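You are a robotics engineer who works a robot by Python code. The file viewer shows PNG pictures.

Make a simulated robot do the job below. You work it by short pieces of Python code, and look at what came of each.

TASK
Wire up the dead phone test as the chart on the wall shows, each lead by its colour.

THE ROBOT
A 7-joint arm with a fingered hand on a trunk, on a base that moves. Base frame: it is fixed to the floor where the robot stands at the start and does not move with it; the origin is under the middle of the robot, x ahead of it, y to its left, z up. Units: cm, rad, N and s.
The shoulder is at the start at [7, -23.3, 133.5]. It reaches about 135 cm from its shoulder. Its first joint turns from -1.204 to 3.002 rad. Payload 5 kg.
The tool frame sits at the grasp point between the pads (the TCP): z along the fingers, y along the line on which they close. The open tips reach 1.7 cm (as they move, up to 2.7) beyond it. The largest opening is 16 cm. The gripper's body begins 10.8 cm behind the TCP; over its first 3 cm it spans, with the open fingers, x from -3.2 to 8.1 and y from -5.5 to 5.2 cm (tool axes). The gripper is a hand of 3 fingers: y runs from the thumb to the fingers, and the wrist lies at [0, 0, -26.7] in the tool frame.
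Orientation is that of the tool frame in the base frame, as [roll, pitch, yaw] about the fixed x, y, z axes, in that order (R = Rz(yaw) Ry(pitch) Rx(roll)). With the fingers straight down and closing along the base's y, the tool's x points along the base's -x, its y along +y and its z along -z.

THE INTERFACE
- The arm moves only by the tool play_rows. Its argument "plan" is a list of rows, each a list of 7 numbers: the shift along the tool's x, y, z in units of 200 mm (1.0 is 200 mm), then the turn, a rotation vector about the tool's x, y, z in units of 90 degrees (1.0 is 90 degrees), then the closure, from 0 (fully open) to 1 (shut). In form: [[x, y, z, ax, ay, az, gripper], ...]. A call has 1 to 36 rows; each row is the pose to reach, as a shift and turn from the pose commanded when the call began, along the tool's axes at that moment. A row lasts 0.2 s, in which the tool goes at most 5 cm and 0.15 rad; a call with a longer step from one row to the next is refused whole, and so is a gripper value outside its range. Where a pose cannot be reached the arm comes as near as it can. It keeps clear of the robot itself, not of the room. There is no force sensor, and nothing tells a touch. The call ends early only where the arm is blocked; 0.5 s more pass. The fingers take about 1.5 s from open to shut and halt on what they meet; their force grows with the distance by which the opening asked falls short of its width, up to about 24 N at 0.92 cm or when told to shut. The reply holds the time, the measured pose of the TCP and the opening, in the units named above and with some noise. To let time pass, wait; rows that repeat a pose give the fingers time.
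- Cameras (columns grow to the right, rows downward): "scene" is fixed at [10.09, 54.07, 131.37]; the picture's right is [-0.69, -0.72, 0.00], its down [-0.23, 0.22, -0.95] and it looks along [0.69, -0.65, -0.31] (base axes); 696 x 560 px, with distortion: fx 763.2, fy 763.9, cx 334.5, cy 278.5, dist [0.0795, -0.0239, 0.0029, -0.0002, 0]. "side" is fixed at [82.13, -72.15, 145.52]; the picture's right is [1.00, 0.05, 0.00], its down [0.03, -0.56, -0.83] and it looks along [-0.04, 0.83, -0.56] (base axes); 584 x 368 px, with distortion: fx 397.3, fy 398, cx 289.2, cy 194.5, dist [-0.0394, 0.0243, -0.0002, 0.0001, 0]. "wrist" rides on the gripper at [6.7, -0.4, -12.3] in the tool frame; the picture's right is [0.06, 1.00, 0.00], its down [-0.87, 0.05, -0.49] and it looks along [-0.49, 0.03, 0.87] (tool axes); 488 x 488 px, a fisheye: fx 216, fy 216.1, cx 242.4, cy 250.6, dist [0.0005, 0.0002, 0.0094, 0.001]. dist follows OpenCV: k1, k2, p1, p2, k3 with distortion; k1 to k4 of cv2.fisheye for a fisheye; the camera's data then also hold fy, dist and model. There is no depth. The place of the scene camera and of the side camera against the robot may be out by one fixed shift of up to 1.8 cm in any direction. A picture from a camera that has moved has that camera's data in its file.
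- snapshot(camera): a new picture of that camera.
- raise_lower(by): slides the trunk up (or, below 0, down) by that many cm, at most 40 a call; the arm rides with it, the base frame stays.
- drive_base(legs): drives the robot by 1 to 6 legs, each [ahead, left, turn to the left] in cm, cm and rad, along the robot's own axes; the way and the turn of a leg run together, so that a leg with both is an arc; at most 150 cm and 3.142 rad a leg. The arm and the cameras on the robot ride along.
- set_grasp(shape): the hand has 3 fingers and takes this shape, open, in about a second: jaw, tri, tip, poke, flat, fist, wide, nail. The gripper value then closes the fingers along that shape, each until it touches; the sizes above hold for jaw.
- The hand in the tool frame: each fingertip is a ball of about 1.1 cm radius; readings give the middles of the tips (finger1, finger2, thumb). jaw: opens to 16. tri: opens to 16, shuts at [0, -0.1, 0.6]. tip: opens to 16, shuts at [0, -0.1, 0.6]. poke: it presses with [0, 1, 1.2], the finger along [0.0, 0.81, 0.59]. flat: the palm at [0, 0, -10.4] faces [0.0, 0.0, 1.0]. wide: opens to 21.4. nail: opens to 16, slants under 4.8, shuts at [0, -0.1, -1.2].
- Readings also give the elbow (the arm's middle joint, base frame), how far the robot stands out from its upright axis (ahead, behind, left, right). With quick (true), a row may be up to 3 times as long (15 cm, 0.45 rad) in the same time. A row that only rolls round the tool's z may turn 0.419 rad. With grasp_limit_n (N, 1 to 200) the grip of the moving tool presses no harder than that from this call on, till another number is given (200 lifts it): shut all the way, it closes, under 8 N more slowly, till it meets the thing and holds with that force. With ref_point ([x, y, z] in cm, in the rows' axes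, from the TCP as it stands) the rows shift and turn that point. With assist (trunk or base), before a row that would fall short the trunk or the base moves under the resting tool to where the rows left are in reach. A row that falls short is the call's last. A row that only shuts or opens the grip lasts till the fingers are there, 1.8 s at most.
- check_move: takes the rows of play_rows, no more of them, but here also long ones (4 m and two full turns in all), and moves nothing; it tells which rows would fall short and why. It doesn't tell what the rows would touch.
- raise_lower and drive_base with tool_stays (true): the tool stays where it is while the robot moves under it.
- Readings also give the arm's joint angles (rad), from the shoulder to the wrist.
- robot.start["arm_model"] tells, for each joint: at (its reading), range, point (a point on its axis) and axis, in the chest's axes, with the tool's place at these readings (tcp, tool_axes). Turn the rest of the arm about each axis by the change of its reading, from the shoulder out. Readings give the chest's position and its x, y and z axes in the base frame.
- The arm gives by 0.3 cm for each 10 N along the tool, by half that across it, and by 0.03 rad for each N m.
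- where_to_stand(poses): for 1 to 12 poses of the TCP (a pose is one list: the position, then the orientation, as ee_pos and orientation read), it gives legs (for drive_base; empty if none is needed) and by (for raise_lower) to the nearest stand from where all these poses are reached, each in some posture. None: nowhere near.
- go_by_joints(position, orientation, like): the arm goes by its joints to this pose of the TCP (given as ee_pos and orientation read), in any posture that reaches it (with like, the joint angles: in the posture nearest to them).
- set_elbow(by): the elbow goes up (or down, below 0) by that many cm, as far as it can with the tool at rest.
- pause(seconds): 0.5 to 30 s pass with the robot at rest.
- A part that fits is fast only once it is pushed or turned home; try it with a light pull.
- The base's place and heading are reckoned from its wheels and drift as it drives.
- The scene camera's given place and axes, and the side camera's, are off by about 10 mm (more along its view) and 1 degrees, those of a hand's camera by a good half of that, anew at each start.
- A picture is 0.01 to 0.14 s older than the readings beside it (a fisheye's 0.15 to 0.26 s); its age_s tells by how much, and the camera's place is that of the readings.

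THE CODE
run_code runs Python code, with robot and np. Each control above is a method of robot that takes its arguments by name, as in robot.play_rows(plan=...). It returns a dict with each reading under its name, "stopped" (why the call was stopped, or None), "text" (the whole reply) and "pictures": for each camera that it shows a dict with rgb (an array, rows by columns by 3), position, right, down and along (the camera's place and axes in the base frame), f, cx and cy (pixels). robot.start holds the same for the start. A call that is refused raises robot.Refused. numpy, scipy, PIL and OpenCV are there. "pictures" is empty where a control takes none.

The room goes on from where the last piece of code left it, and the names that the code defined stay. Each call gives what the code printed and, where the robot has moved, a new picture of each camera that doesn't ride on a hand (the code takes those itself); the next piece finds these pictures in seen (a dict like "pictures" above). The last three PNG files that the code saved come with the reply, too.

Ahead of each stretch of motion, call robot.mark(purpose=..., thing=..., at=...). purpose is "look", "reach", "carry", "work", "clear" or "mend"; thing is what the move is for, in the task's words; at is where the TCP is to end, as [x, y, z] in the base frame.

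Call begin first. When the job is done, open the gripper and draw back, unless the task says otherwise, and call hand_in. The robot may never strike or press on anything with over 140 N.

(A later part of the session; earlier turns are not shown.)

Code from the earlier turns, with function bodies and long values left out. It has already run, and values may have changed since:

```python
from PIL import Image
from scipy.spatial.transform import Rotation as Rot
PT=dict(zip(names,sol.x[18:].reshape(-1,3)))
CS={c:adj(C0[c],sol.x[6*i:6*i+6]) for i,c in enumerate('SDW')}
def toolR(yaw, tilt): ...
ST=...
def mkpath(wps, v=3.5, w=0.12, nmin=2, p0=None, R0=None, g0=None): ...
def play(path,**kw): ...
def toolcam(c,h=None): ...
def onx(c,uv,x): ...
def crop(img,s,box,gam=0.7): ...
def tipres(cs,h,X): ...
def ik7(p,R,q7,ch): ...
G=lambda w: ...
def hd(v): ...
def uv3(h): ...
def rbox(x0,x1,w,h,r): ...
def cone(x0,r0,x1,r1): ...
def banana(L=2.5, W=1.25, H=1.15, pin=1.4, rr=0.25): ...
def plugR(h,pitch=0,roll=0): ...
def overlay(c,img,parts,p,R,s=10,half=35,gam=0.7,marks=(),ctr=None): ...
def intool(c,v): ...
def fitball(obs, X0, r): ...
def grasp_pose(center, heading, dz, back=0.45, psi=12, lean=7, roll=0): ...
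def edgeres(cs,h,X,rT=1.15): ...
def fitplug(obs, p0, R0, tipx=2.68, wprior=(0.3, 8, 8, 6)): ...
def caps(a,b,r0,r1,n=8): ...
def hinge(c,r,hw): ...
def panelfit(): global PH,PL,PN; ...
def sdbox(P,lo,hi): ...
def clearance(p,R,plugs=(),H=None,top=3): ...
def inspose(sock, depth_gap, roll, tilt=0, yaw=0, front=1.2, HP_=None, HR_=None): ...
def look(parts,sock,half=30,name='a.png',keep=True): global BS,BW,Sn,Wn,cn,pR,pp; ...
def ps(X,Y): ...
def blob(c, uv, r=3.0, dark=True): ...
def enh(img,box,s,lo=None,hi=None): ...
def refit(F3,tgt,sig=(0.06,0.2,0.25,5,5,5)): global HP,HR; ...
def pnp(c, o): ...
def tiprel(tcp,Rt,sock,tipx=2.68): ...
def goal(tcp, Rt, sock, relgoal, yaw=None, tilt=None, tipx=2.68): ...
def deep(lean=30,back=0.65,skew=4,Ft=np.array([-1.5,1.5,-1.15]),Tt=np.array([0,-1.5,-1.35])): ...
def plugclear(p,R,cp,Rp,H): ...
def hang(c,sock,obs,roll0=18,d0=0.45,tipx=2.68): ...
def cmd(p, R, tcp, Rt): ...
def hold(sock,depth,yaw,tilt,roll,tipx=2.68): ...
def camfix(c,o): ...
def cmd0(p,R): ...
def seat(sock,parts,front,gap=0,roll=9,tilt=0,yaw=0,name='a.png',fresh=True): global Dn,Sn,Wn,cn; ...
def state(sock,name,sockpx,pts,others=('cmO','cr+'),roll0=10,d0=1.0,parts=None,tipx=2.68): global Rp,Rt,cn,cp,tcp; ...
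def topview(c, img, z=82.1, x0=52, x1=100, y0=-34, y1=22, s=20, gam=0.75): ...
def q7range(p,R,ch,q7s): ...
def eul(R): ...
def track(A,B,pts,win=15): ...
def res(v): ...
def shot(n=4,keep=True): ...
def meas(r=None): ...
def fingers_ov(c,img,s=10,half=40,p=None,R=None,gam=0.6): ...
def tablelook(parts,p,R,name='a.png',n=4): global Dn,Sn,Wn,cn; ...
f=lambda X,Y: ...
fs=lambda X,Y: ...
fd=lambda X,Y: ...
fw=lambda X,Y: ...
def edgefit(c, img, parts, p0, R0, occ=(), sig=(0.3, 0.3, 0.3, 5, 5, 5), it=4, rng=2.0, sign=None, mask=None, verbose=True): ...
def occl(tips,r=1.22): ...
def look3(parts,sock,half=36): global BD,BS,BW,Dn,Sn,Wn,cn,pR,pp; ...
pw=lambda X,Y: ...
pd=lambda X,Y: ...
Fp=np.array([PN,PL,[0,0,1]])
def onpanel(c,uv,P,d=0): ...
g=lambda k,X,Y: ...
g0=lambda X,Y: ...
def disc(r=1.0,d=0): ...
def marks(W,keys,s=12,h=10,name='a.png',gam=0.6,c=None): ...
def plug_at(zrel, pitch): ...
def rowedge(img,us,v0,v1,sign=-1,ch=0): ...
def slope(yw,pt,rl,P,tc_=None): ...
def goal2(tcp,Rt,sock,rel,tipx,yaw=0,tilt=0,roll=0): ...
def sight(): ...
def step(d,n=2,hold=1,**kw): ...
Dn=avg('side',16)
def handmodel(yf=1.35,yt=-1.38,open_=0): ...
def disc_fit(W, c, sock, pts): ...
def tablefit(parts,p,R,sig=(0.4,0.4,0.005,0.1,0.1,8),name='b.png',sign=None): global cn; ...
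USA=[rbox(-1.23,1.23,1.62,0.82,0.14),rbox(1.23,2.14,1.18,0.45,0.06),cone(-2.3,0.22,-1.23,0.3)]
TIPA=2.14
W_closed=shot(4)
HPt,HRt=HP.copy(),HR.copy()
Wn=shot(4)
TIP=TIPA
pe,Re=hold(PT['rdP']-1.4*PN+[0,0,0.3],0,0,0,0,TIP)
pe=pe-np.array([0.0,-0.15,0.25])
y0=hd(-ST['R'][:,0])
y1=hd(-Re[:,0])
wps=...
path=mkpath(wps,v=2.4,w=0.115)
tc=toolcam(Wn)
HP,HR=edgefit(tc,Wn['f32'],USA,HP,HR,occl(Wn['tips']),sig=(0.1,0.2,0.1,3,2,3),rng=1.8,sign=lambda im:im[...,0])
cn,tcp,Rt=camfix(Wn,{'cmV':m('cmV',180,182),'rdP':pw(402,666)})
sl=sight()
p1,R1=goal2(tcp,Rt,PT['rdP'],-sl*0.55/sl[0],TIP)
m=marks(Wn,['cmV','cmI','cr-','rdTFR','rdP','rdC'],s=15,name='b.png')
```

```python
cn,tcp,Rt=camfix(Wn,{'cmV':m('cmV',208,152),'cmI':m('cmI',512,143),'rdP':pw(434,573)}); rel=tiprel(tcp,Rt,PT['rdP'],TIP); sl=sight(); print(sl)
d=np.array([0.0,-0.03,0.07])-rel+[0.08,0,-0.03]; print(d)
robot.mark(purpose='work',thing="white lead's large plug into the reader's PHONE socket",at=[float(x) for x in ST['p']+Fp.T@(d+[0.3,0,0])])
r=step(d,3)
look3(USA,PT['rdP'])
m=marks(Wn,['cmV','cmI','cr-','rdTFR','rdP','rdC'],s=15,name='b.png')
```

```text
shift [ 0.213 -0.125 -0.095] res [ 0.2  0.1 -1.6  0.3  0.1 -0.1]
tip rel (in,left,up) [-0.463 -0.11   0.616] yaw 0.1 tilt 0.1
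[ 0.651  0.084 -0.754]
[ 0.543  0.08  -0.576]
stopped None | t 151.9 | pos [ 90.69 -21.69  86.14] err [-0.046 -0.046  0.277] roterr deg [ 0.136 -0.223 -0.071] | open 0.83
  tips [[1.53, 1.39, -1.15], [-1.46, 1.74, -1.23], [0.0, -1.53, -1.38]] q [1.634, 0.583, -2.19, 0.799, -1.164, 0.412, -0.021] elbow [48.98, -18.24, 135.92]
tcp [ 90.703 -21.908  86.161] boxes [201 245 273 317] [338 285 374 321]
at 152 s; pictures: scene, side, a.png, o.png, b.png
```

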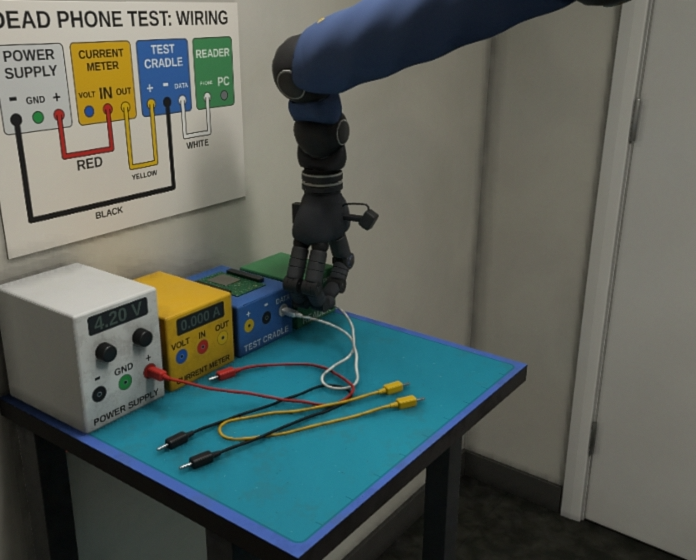

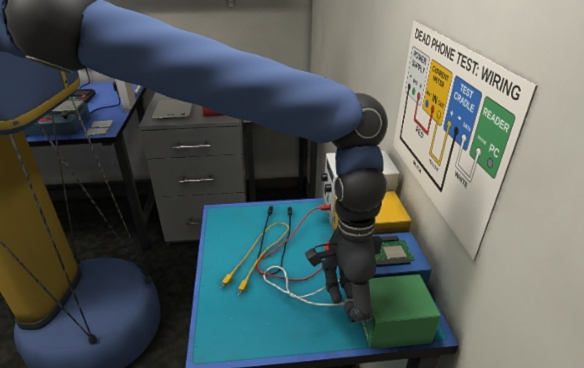

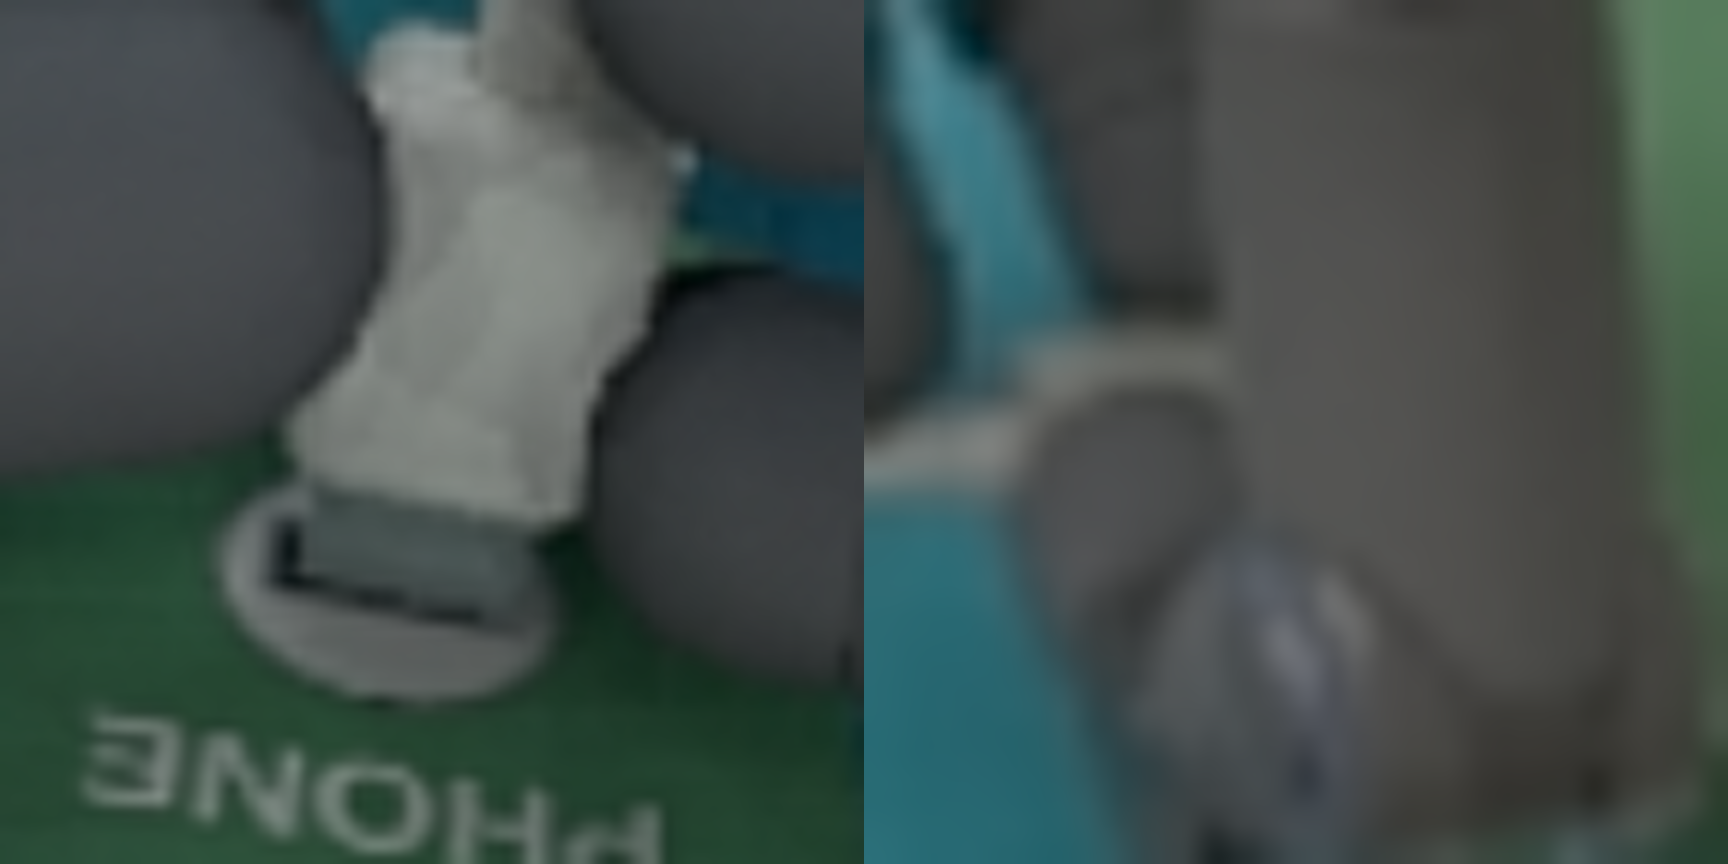

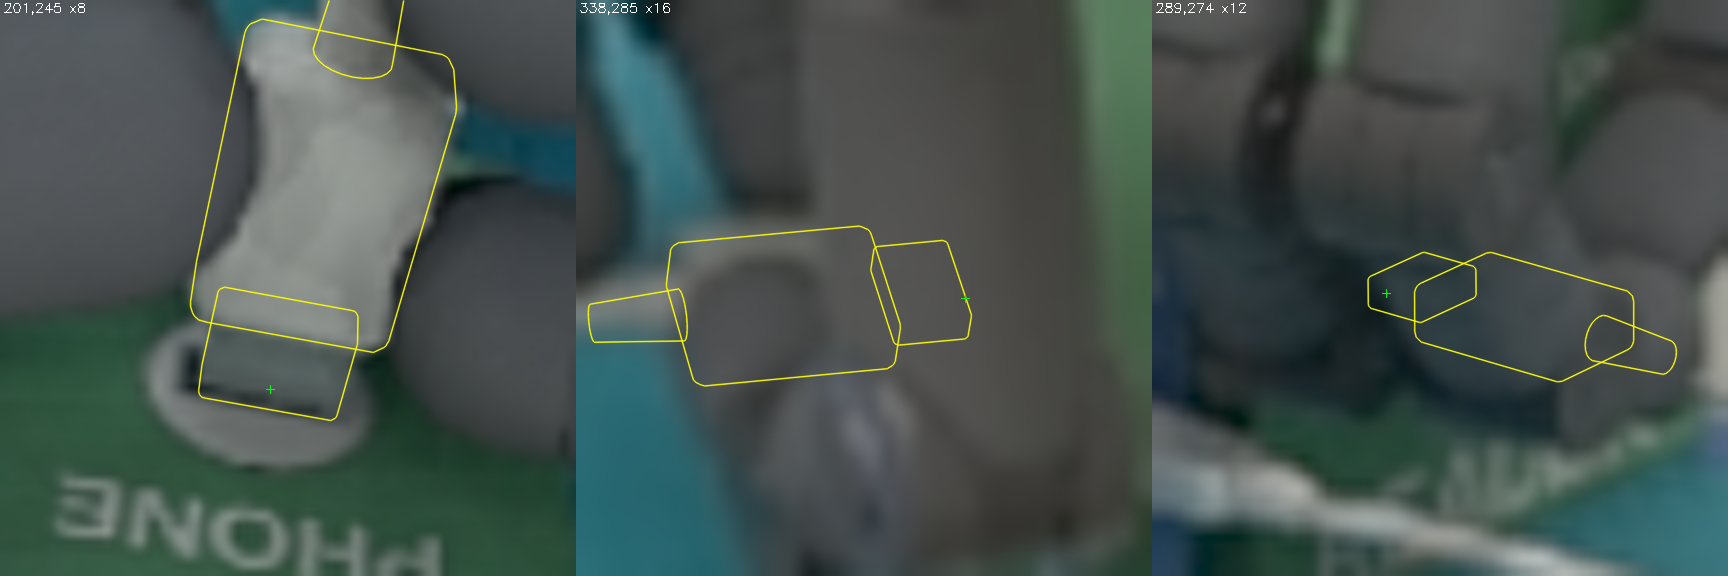

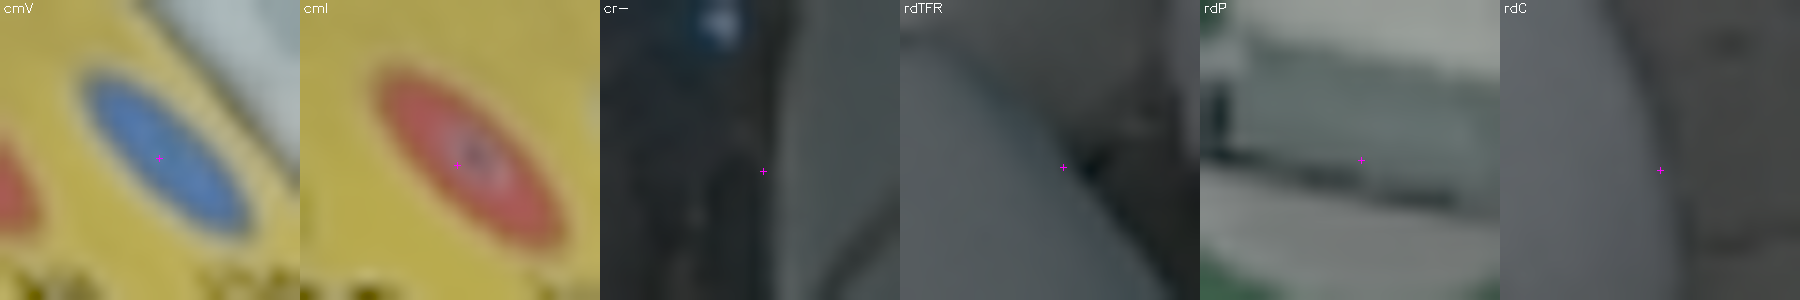

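```python
robot.mark(purpose='work',thing='white lead: large plug into the reader PHONE socket',at=[91.1,-21.9,86.15])
step([0.42,-0.1,0.03],n=3,hold=1)
look3(USA,PT['rdP'])
print(Wn['tips'])
```

```text
stopped None | t 152.7 | pos [ 90.9  -21.72  86.1 ] err [-0.267 -0.04   0.207] roterr deg [ 0.245 -0.188 -0.071] | open 0.81
  tips [[1.47, 1.31, -1.14], [-1.42, 1.7, -1.08], [0.0, -1.53, -1.38]] q [1.628, 0.572, -2.194, 0.778, -1.166, 0.422, -0.031] elbow [49.0, -17.57, 135.38]
tcp [ 90.987 -21.833  86.191] boxes [201 243 273 315] [338 285 374 321]
[[ 1.47  1.31 -1.14]
 [-1.42  1.7  -1.08]
 [ 0.   -1.53 -1.38]]
at 153 s; pictures: scene, side, a.png, o.png
```

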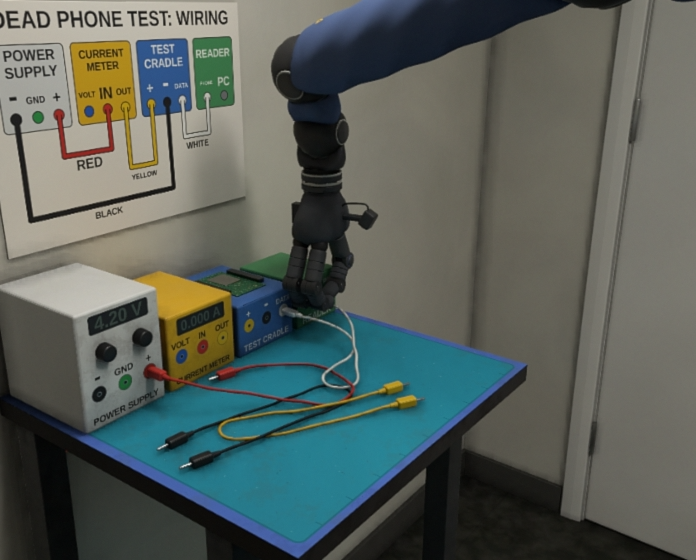

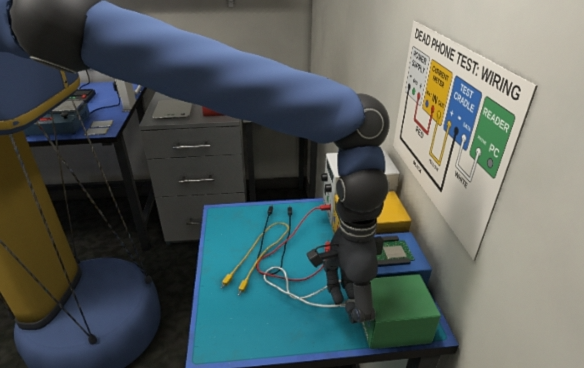

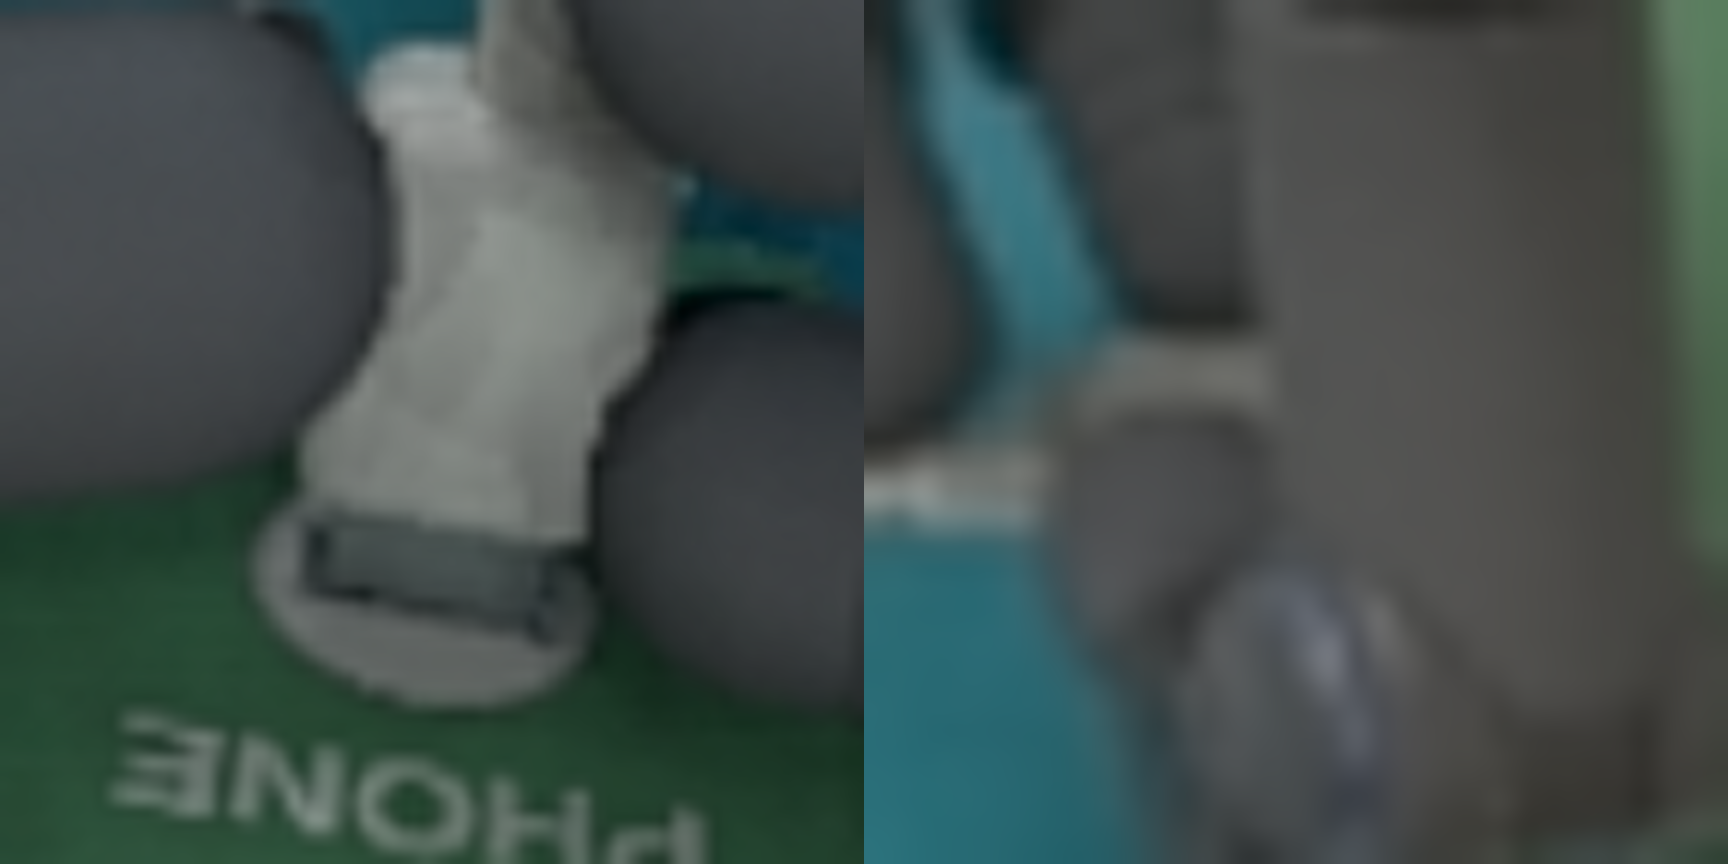

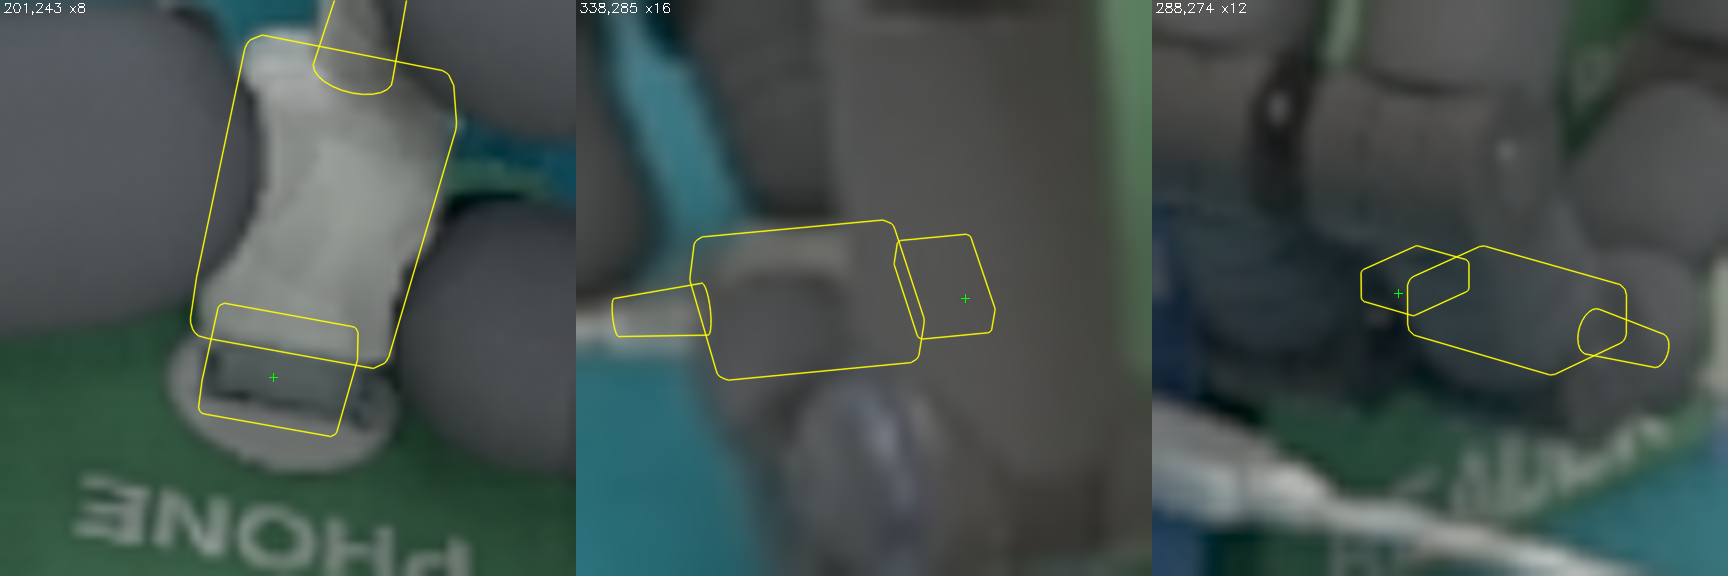

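```python
Wprev=Wn
step([0.4,-0.02,0.0],n=3,hold=1)
look3(USA,PT['rdP'])
print(Wn['tips'])
Image.fromarray(np.hstack([crop(Wprev['f32'],12,BW,0.8),crop(Wn['f32'],12,BW,0.8)])).save('b.png')
```

```text
stopped None | t 153.9 | pos [ 91.28 -21.85  86.13] err [-0.285 -0.211  0.237] roterr deg [ 0.136 -0.223 -0.071] | open 0.81
  tips [[1.54, 1.3, -1.32], [-1.42, 1.7, -1.08], [0.0, -1.53, -1.38]] q [1.623, 0.559, -2.197, 0.75, -1.168, 0.435, -0.04] elbow [49.38, -16.87, 135.19]
tcp [ 91.424 -21.781  85.991] boxes [202 241 274 313] [339 285 375 321]
[[ 1.54  1.3  -1.32]
 [-1.42  1.7  -1.08]
 [ 0.   -1.53 -1.38]]
at 154 s; pictures: scene, side, a.png, o.png, b.png
```

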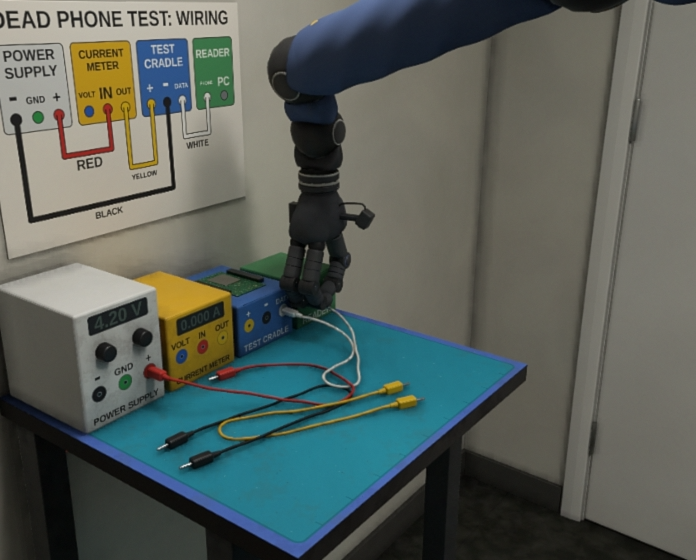

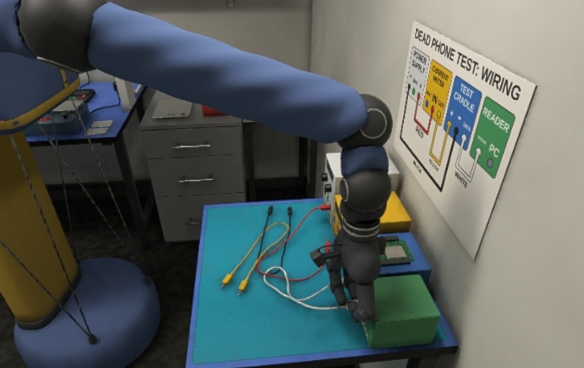

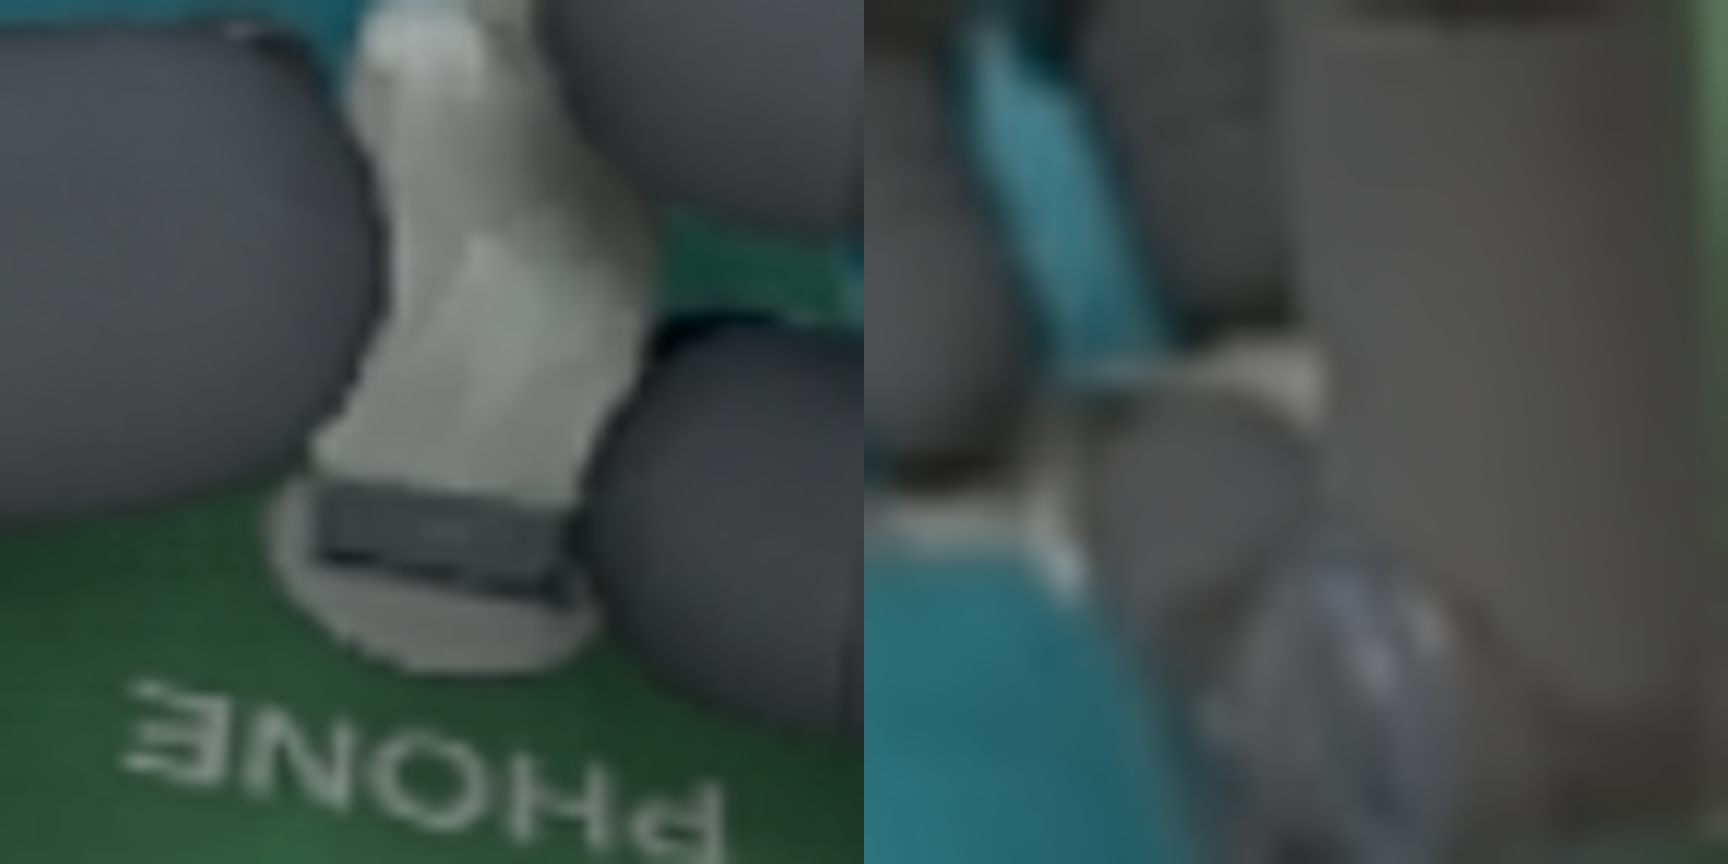

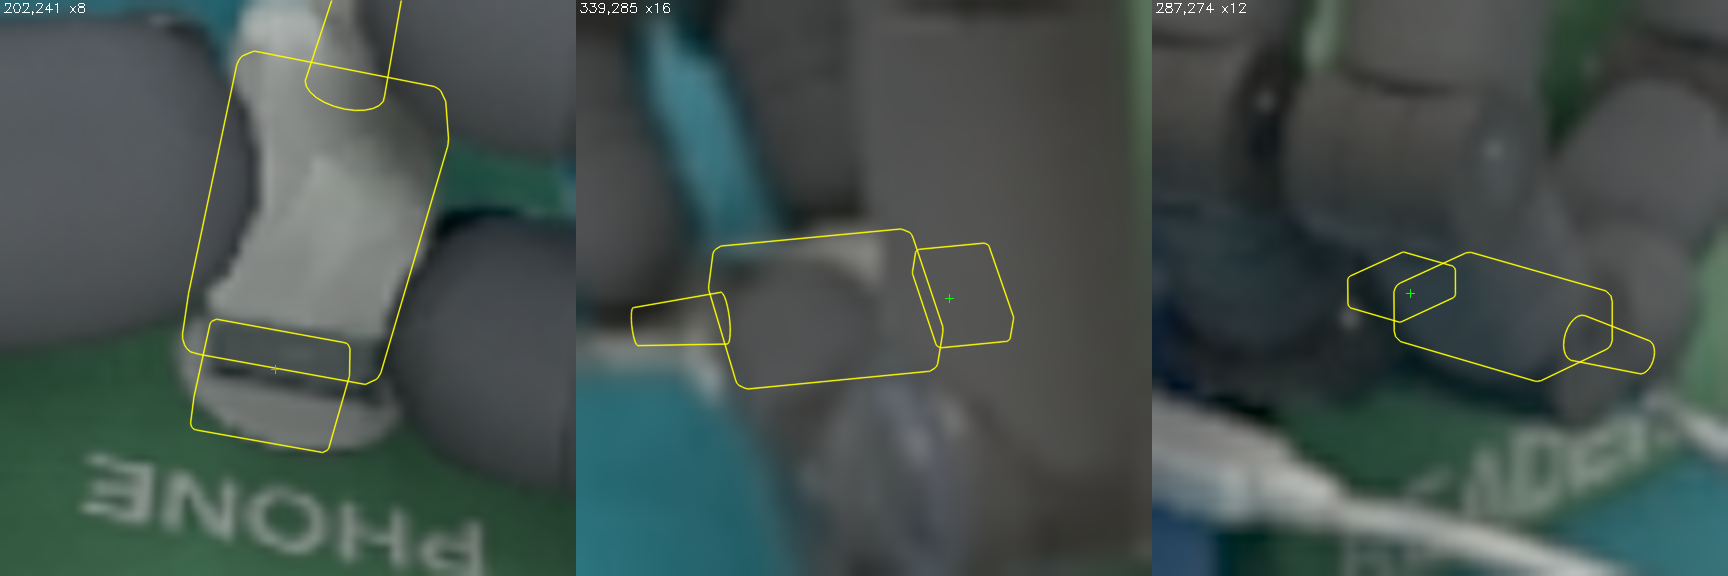

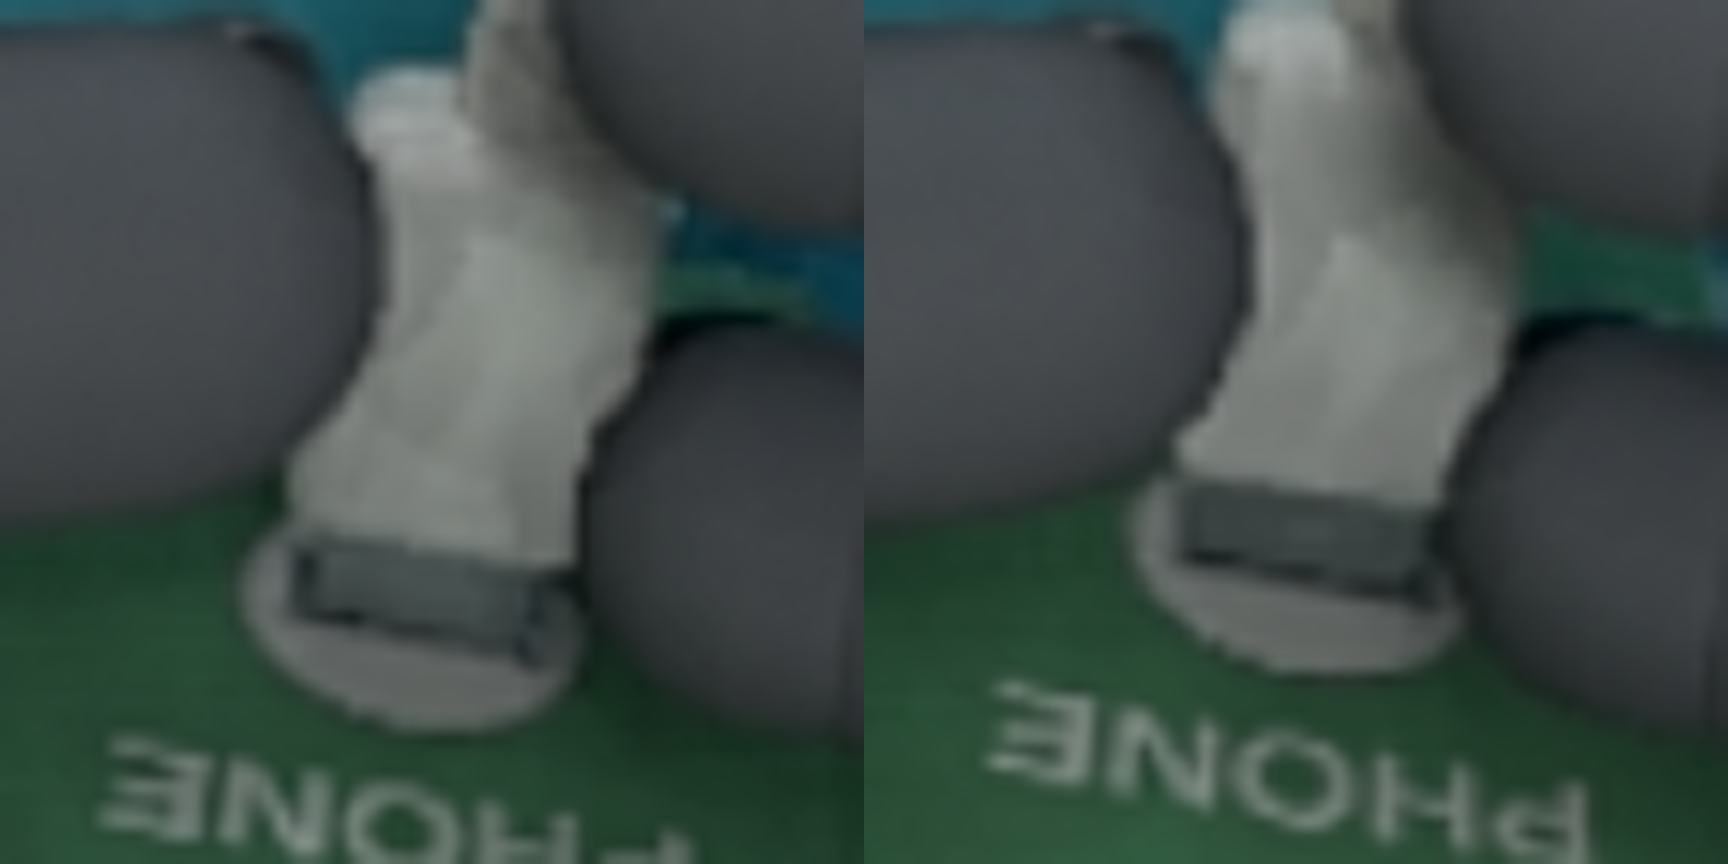

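```python
robot.mark(purpose='reach',thing='white lead: deeper grip on the large plug to press it home',at=[91.2,-21.8,85.3])
play([(ST['p'],ST['R'],G(w)) for w in(1.0,1.6,2.3,2.3)])
look3(USA,PT['rdP'])
m=marks(Wn,['cmV','cmI','cmO','cr+','cr-','rdP'],s=15,name='b.png')
print(Wn['tips'])
```

```text
stopped None | t 155.6 | pos [ 91.51 -21.74  86.13] err [-0.055 -0.101  0.237] roterr deg [ 0.136 -0.223 -0.071] | open 2.25
  tips [[1.56, 2.11, -1.24], [-1.55, 2.33, -1.16], [0.02, -2.23, -1.26]] q [1.623, 0.559, -2.199, 0.749, -1.168, 0.436, -0.038] elbow [49.37, -17.13, 135.47]
tcp [ 91.659 -21.768  86.21 ] boxes [202 239 274 311] [340 285 376 321]
[[ 1.56  2.11 -1.24]
 [-1.55  2.33 -1.16]
 [ 0.02 -2.23 -1.26]]
at 156 s; pictures: scene, side, a.png, o.png, b.png
```

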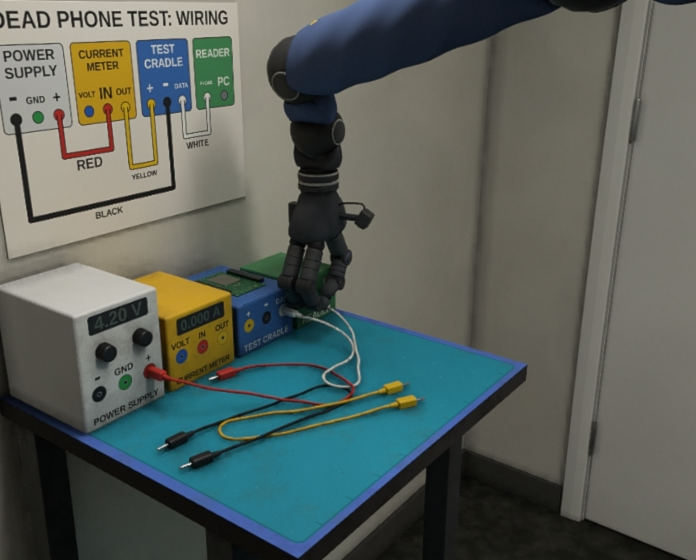

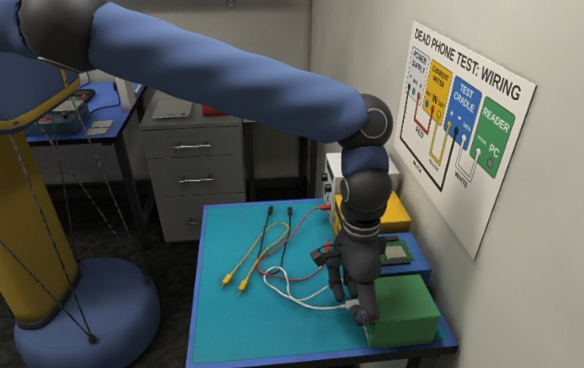

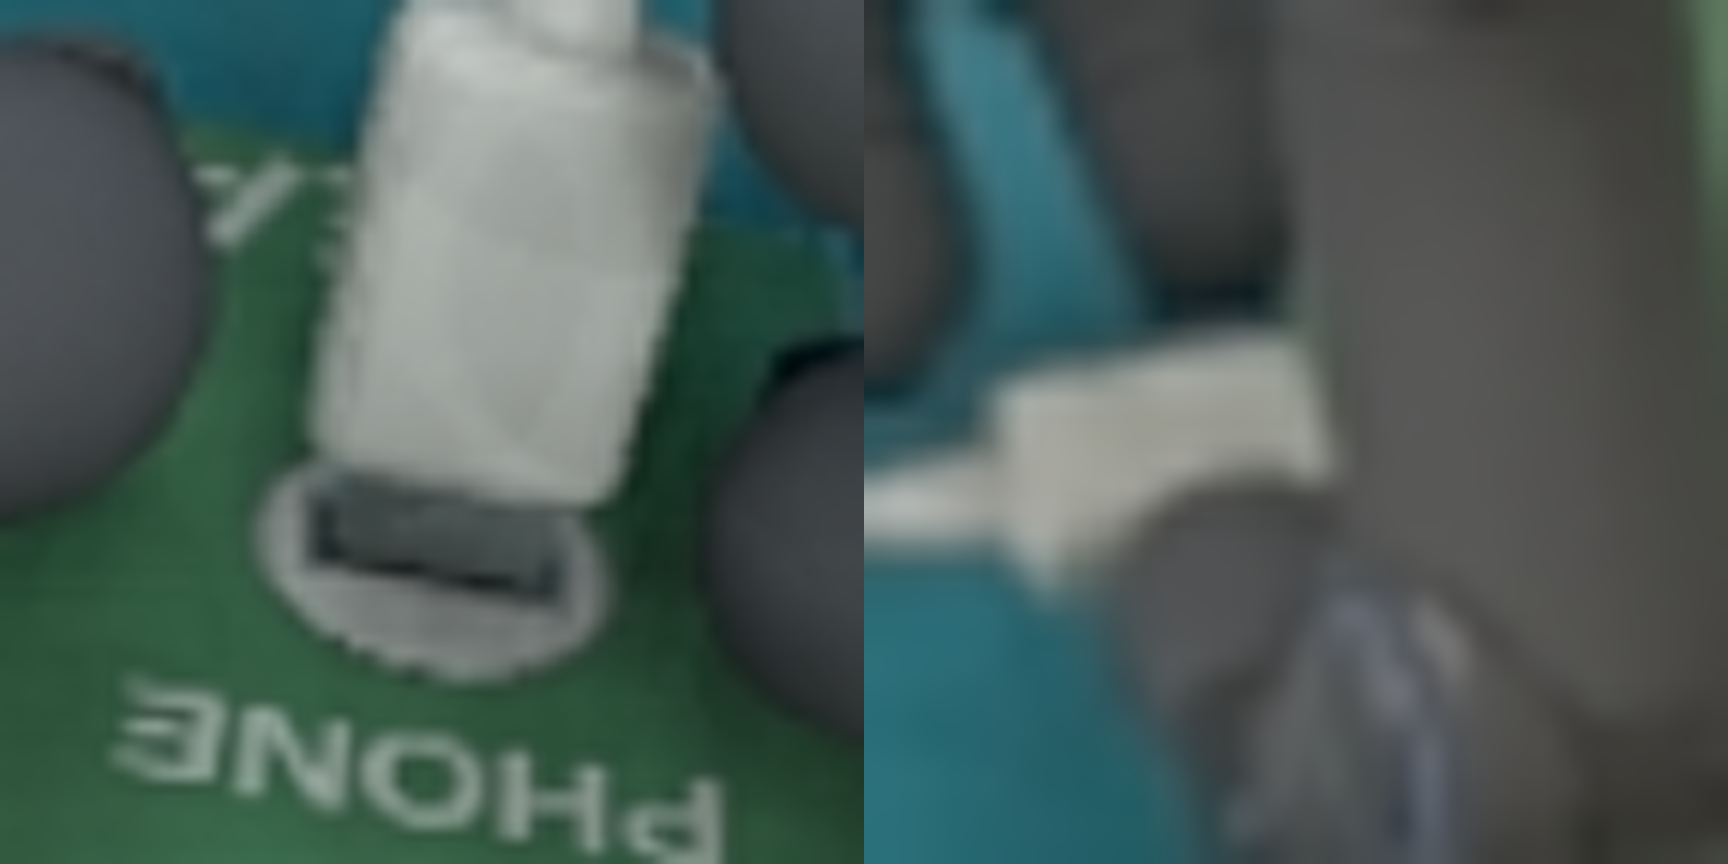

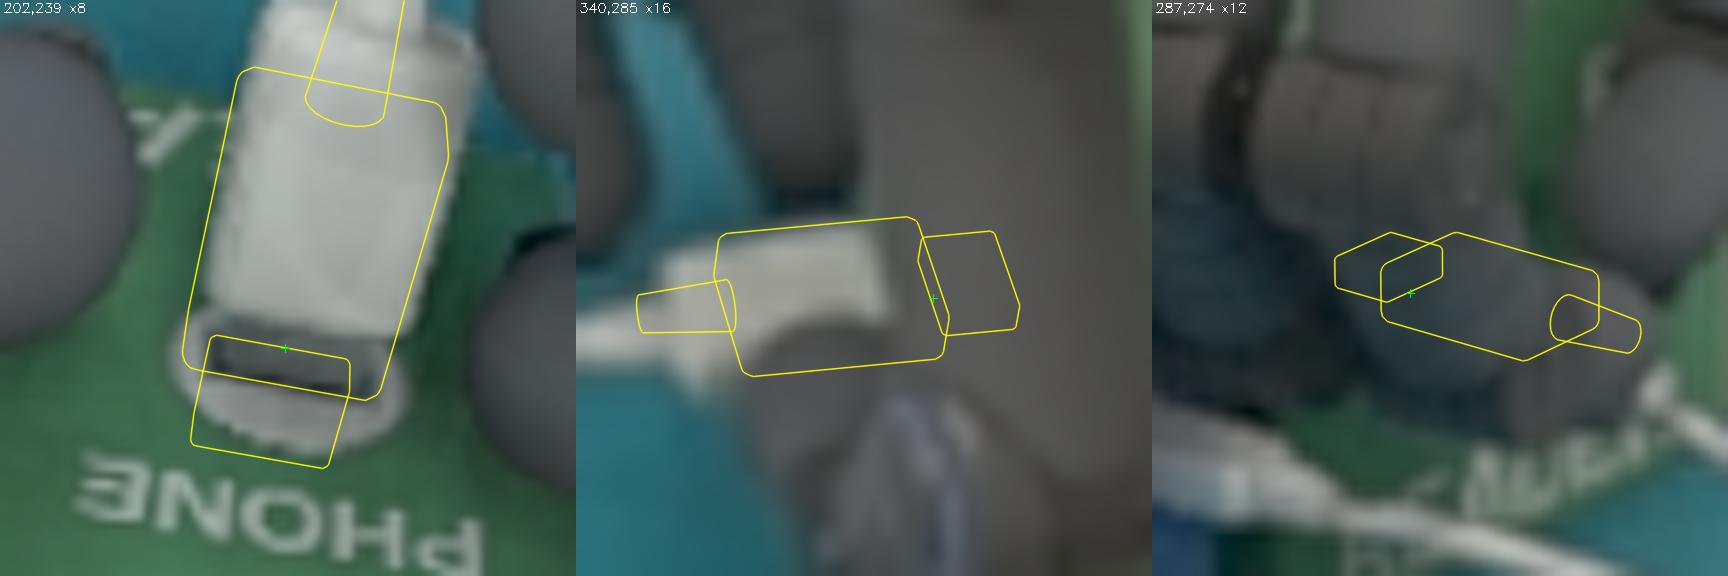

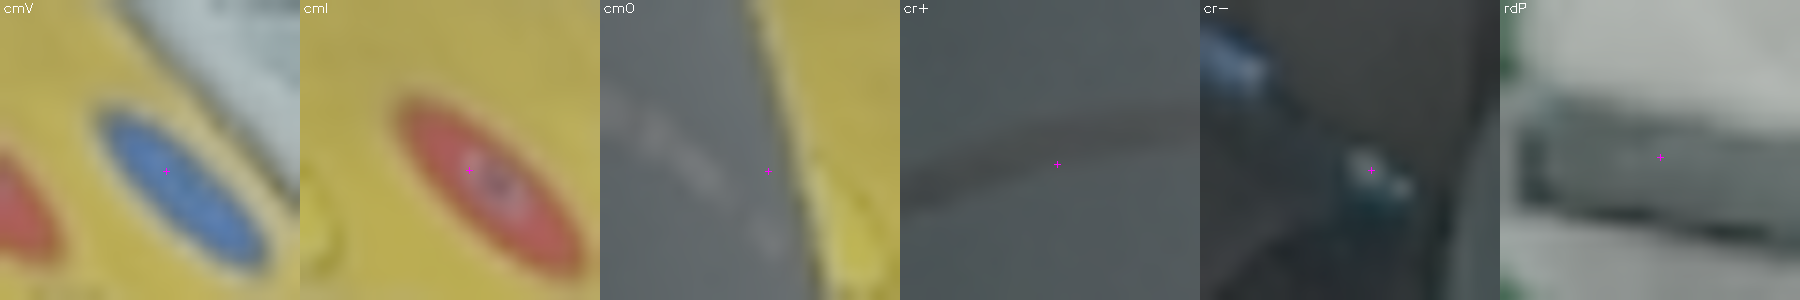

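```python
cn,tcp,Rt=camfix(Wn,{'cmV':m('cmV',183,190),'cmI':m('cmI',493,186),'rdP':pw(433,555)})
sk=PT['rdP']; Rp=plugR(PH,3,0); cp=sk-Rp[:,0]*(TIPA-0.33)
occ=[(tcp+Rt@o,r_) for o,r_ in occl(Wn['tips'])]
p1,R1=edgefit(cn,Wn['f32'],USA[:1],cp,Rp,occ,sig=(0.3,0.3,0.05,2,1,5),rng=2.5,it=4)
print(Fp@(p1-sk),hd(R1[:,0])-PH, Fp@(p1+R1[:,0]*TIPA-sk))
Image.fromarray(np.hstack([overlay(cn,Wn['f32'],USA,p1,R1,10,36,0.8),overlay(CS['D'],Dn['f32'],USA,p1,R1,20,18,0.7)])).save('a.png')
print('tcp',tcp,'ST',ST['p'])
H=handmodel(1.85,-1.9); Ho=handmodel(2.25,-2.25)
FA={'Ft':np.array([-1.5,1.87,-1.17]),'Tt':np.array([0,-1.87,-1.33])}
for lean in(10,15,22):
  for back in(0.7,):
    for skew in(10,14):
      for roll in(0,6,12):
        HP,HR=deep(lean,back,skew,**FA); out=[]
        for d,HH in((0.33,Ho),(0.33,H),(0.92,H),(0.92,Ho)):
            p,R=hold(sk,d,0,0,roll,TIPA); out.append(clearance(p,R,plugs=('crD',),H=HH,top=1)[0])
        print(lean,back,skew,roll,[(HR.T@(t-HP)).round(2) for t in(FA['Ft'],FA['Tt'],np.array([1.5,1.4,-1.2]))] if roll==0 else '',out)
```

```text
shift [-0.046 -0.057 -0.189] res [ 0.3 -0.4 -1.2  0.8  0.3 -0.8]
edge fit change [-0.16 -0.01  0.05  0.15 -1.43 -0.1 ] n 118 rms px 0.44 mean -0.06
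[-1.966 -0.006 -0.048] -0.10394176049738668 [ 0.168 -0.01   0.117]
tcp [ 91.613 -21.825  86.02 ] ST [ 91.565 -21.639  85.893]
10 0.7 10 0 [array([-0.35,  1.99, -0.  ]), array([-1.05, -1.99, -0.  ]), array([-3.14,  0.9 , -0.48])] [(0.28, 'Fmid', 'plug crD'), (0.28, 'Fmid', 'plug crD'), (0.18, 'Tprox', 'rd'), (0.18, 'Tprox', 'rd')]
10 0.7 10 6  [(0.53, 'Fmid', 'plug crD'), (0.53, 'Fmid', 'plug crD'), (0.18, 'Tprox', 'rd'), (0.18, 'Tprox', 'rd')]
10 0.7 10 12  [(0.79, 'Tprox', 'rd'), (0.79, 'Tprox', 'rd'), (0.22, 'Tprox', 'rd'), (0.22, 'Tprox', 'rd')]
10 0.7 14 0 [array([-0.21,  1.96, -0.  ]), array([-1.19, -1.96, -0.  ]), array([-3.08,  1.07, -0.48])] [(0.22, 'Fmid', 'plug crD'), (0.22, 'Fmid', 'plug crD'), (0.22, 'Fmid', 'plug crD'), (0.22, 'Fmid', 'plug crD')]
10 0.7 14 6  [(0.53, 'Fmid', 'plug crD'), (0.53, 'Fmid', 'plug crD'), (0.27, 'Fdist', 'rd'), (0.32, 'Fdist', 'rd')]
10 0.7 14 12  [(0.8, 'Fmid', 'plug crD'), (0.8, 'Fmid', 'plug crD'), (0.27, 'Fdist', 'rd'), (0.32, 'Fdist', 'rd')]
15 0.7 10 0 [array([-0.35,  1.99, -0.  ]), array([-1.05, -1.99, -0.  ]), array([-3.09,  0.89, -0.71])] [(0.25, 'Fmid', 'plug crD'), (0.25, 'Fmid', 'plug crD'), (0.17, 'Fmid', 'plug crD'), (0.17, 'Fmid', 'plug crD')]
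15 0.7 10 6  [(0.52, 'Fmid', 'plug crD'), (0.52, 'Fmid', 'plug crD'), (0.31, 'Tmid', 'rd'), (0.31, 'Tmid', 'rd')]
15 0.7 10 12  [(0.77, 'Fmid', 'plug crD'), (0.77, 'Fmid', 'plug crD'), (0.31, 'Tmid', 'rd'), (0.31, 'Tmid', 'rd')]
15 0.7 14 0 [array([-0.21,  1.96, -0.  ]), array([-1.19, -1.96, -0.  ]), array([-3.03,  1.06, -0.71])] [(0.17, 'Fmid', 'plug crD'), (0.17, 'Fmid', 'plug crD'), (0.16, 'Fmid', 'plug crD'), (0.16, 'Fmid', 'plug crD')]
15 0.7 14 6  [(0.49, 'Fmid', 'plug crD'), (0.49, 'Fmid', 'plug crD'), (0.27, 'Fdist', 'rd'), (0.32, 'Fdist', 'rd')]
15 0.7 14 12  [(0.75, 'Fmid', 'plug crD'), (0.75, 'Fmid', 'plug crD'), (0.27, 'Fdist', 'rd'), (0.32, 'Fdist', 'rd')]
22 0.7 10 0 [array([-0.35,  1.99,  0.  ]), array([-1.05, -1.99, -0.  ]), array([-2.99,  0.87, -1.01])] [(0.22, 'Fmid', 'plug crD'), (0.22, 'Fmid', 'plug crD'), (0.1, 'Fmid', 'plug crD'), (0.1, 'Fmid', 'plug crD')]
22 0.7 10 6  [(0.48, 'Fmid', 'plug crD'), (0.48, 'Fmid', 'plug crD'), (0.31, 'Tmid', 'rd'), (0.31, 'Tmid', 'rd')]
22 0.7 10 12  [(0.7, 'Fmid', 'plug crD'), (0.7, 'Fmid', 'plug crD'), (0.31, 'Tmid', 'rd'), (0.31, 'Tmid', 'rd')]
22 0.7 14 0 [array([-0.21,  1.96, -0.  ]), array([-1.19, -1.96, -0.  ]), array([-2.92,  1.03, -1.01])] [(0.1, 'Fmid', 'plug crD'), (0.1, 'Fmid', 'plug crD'), (0.06, 'Fmid', 'plug crD'), (0.06, 'Fmid', 'plug crD')]
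22 0.7 14 6  [(0.4, 'Fmid', 'plug crD'), (0.4, 'Fmid', 'plug crD'), (0.27, 'Fdist', 'rd'), (0.31, 'Fdist', 'rd')]
22 0.7 14 12  [(0.67, 'Fmid', 'plug crD'), (0.67, 'Fmid', 'plug crD'), (0.27, 'Fdist', 'rd'), (0.31, 'Fdist', 'rd')]
at 156 s; pictures: a.png
```

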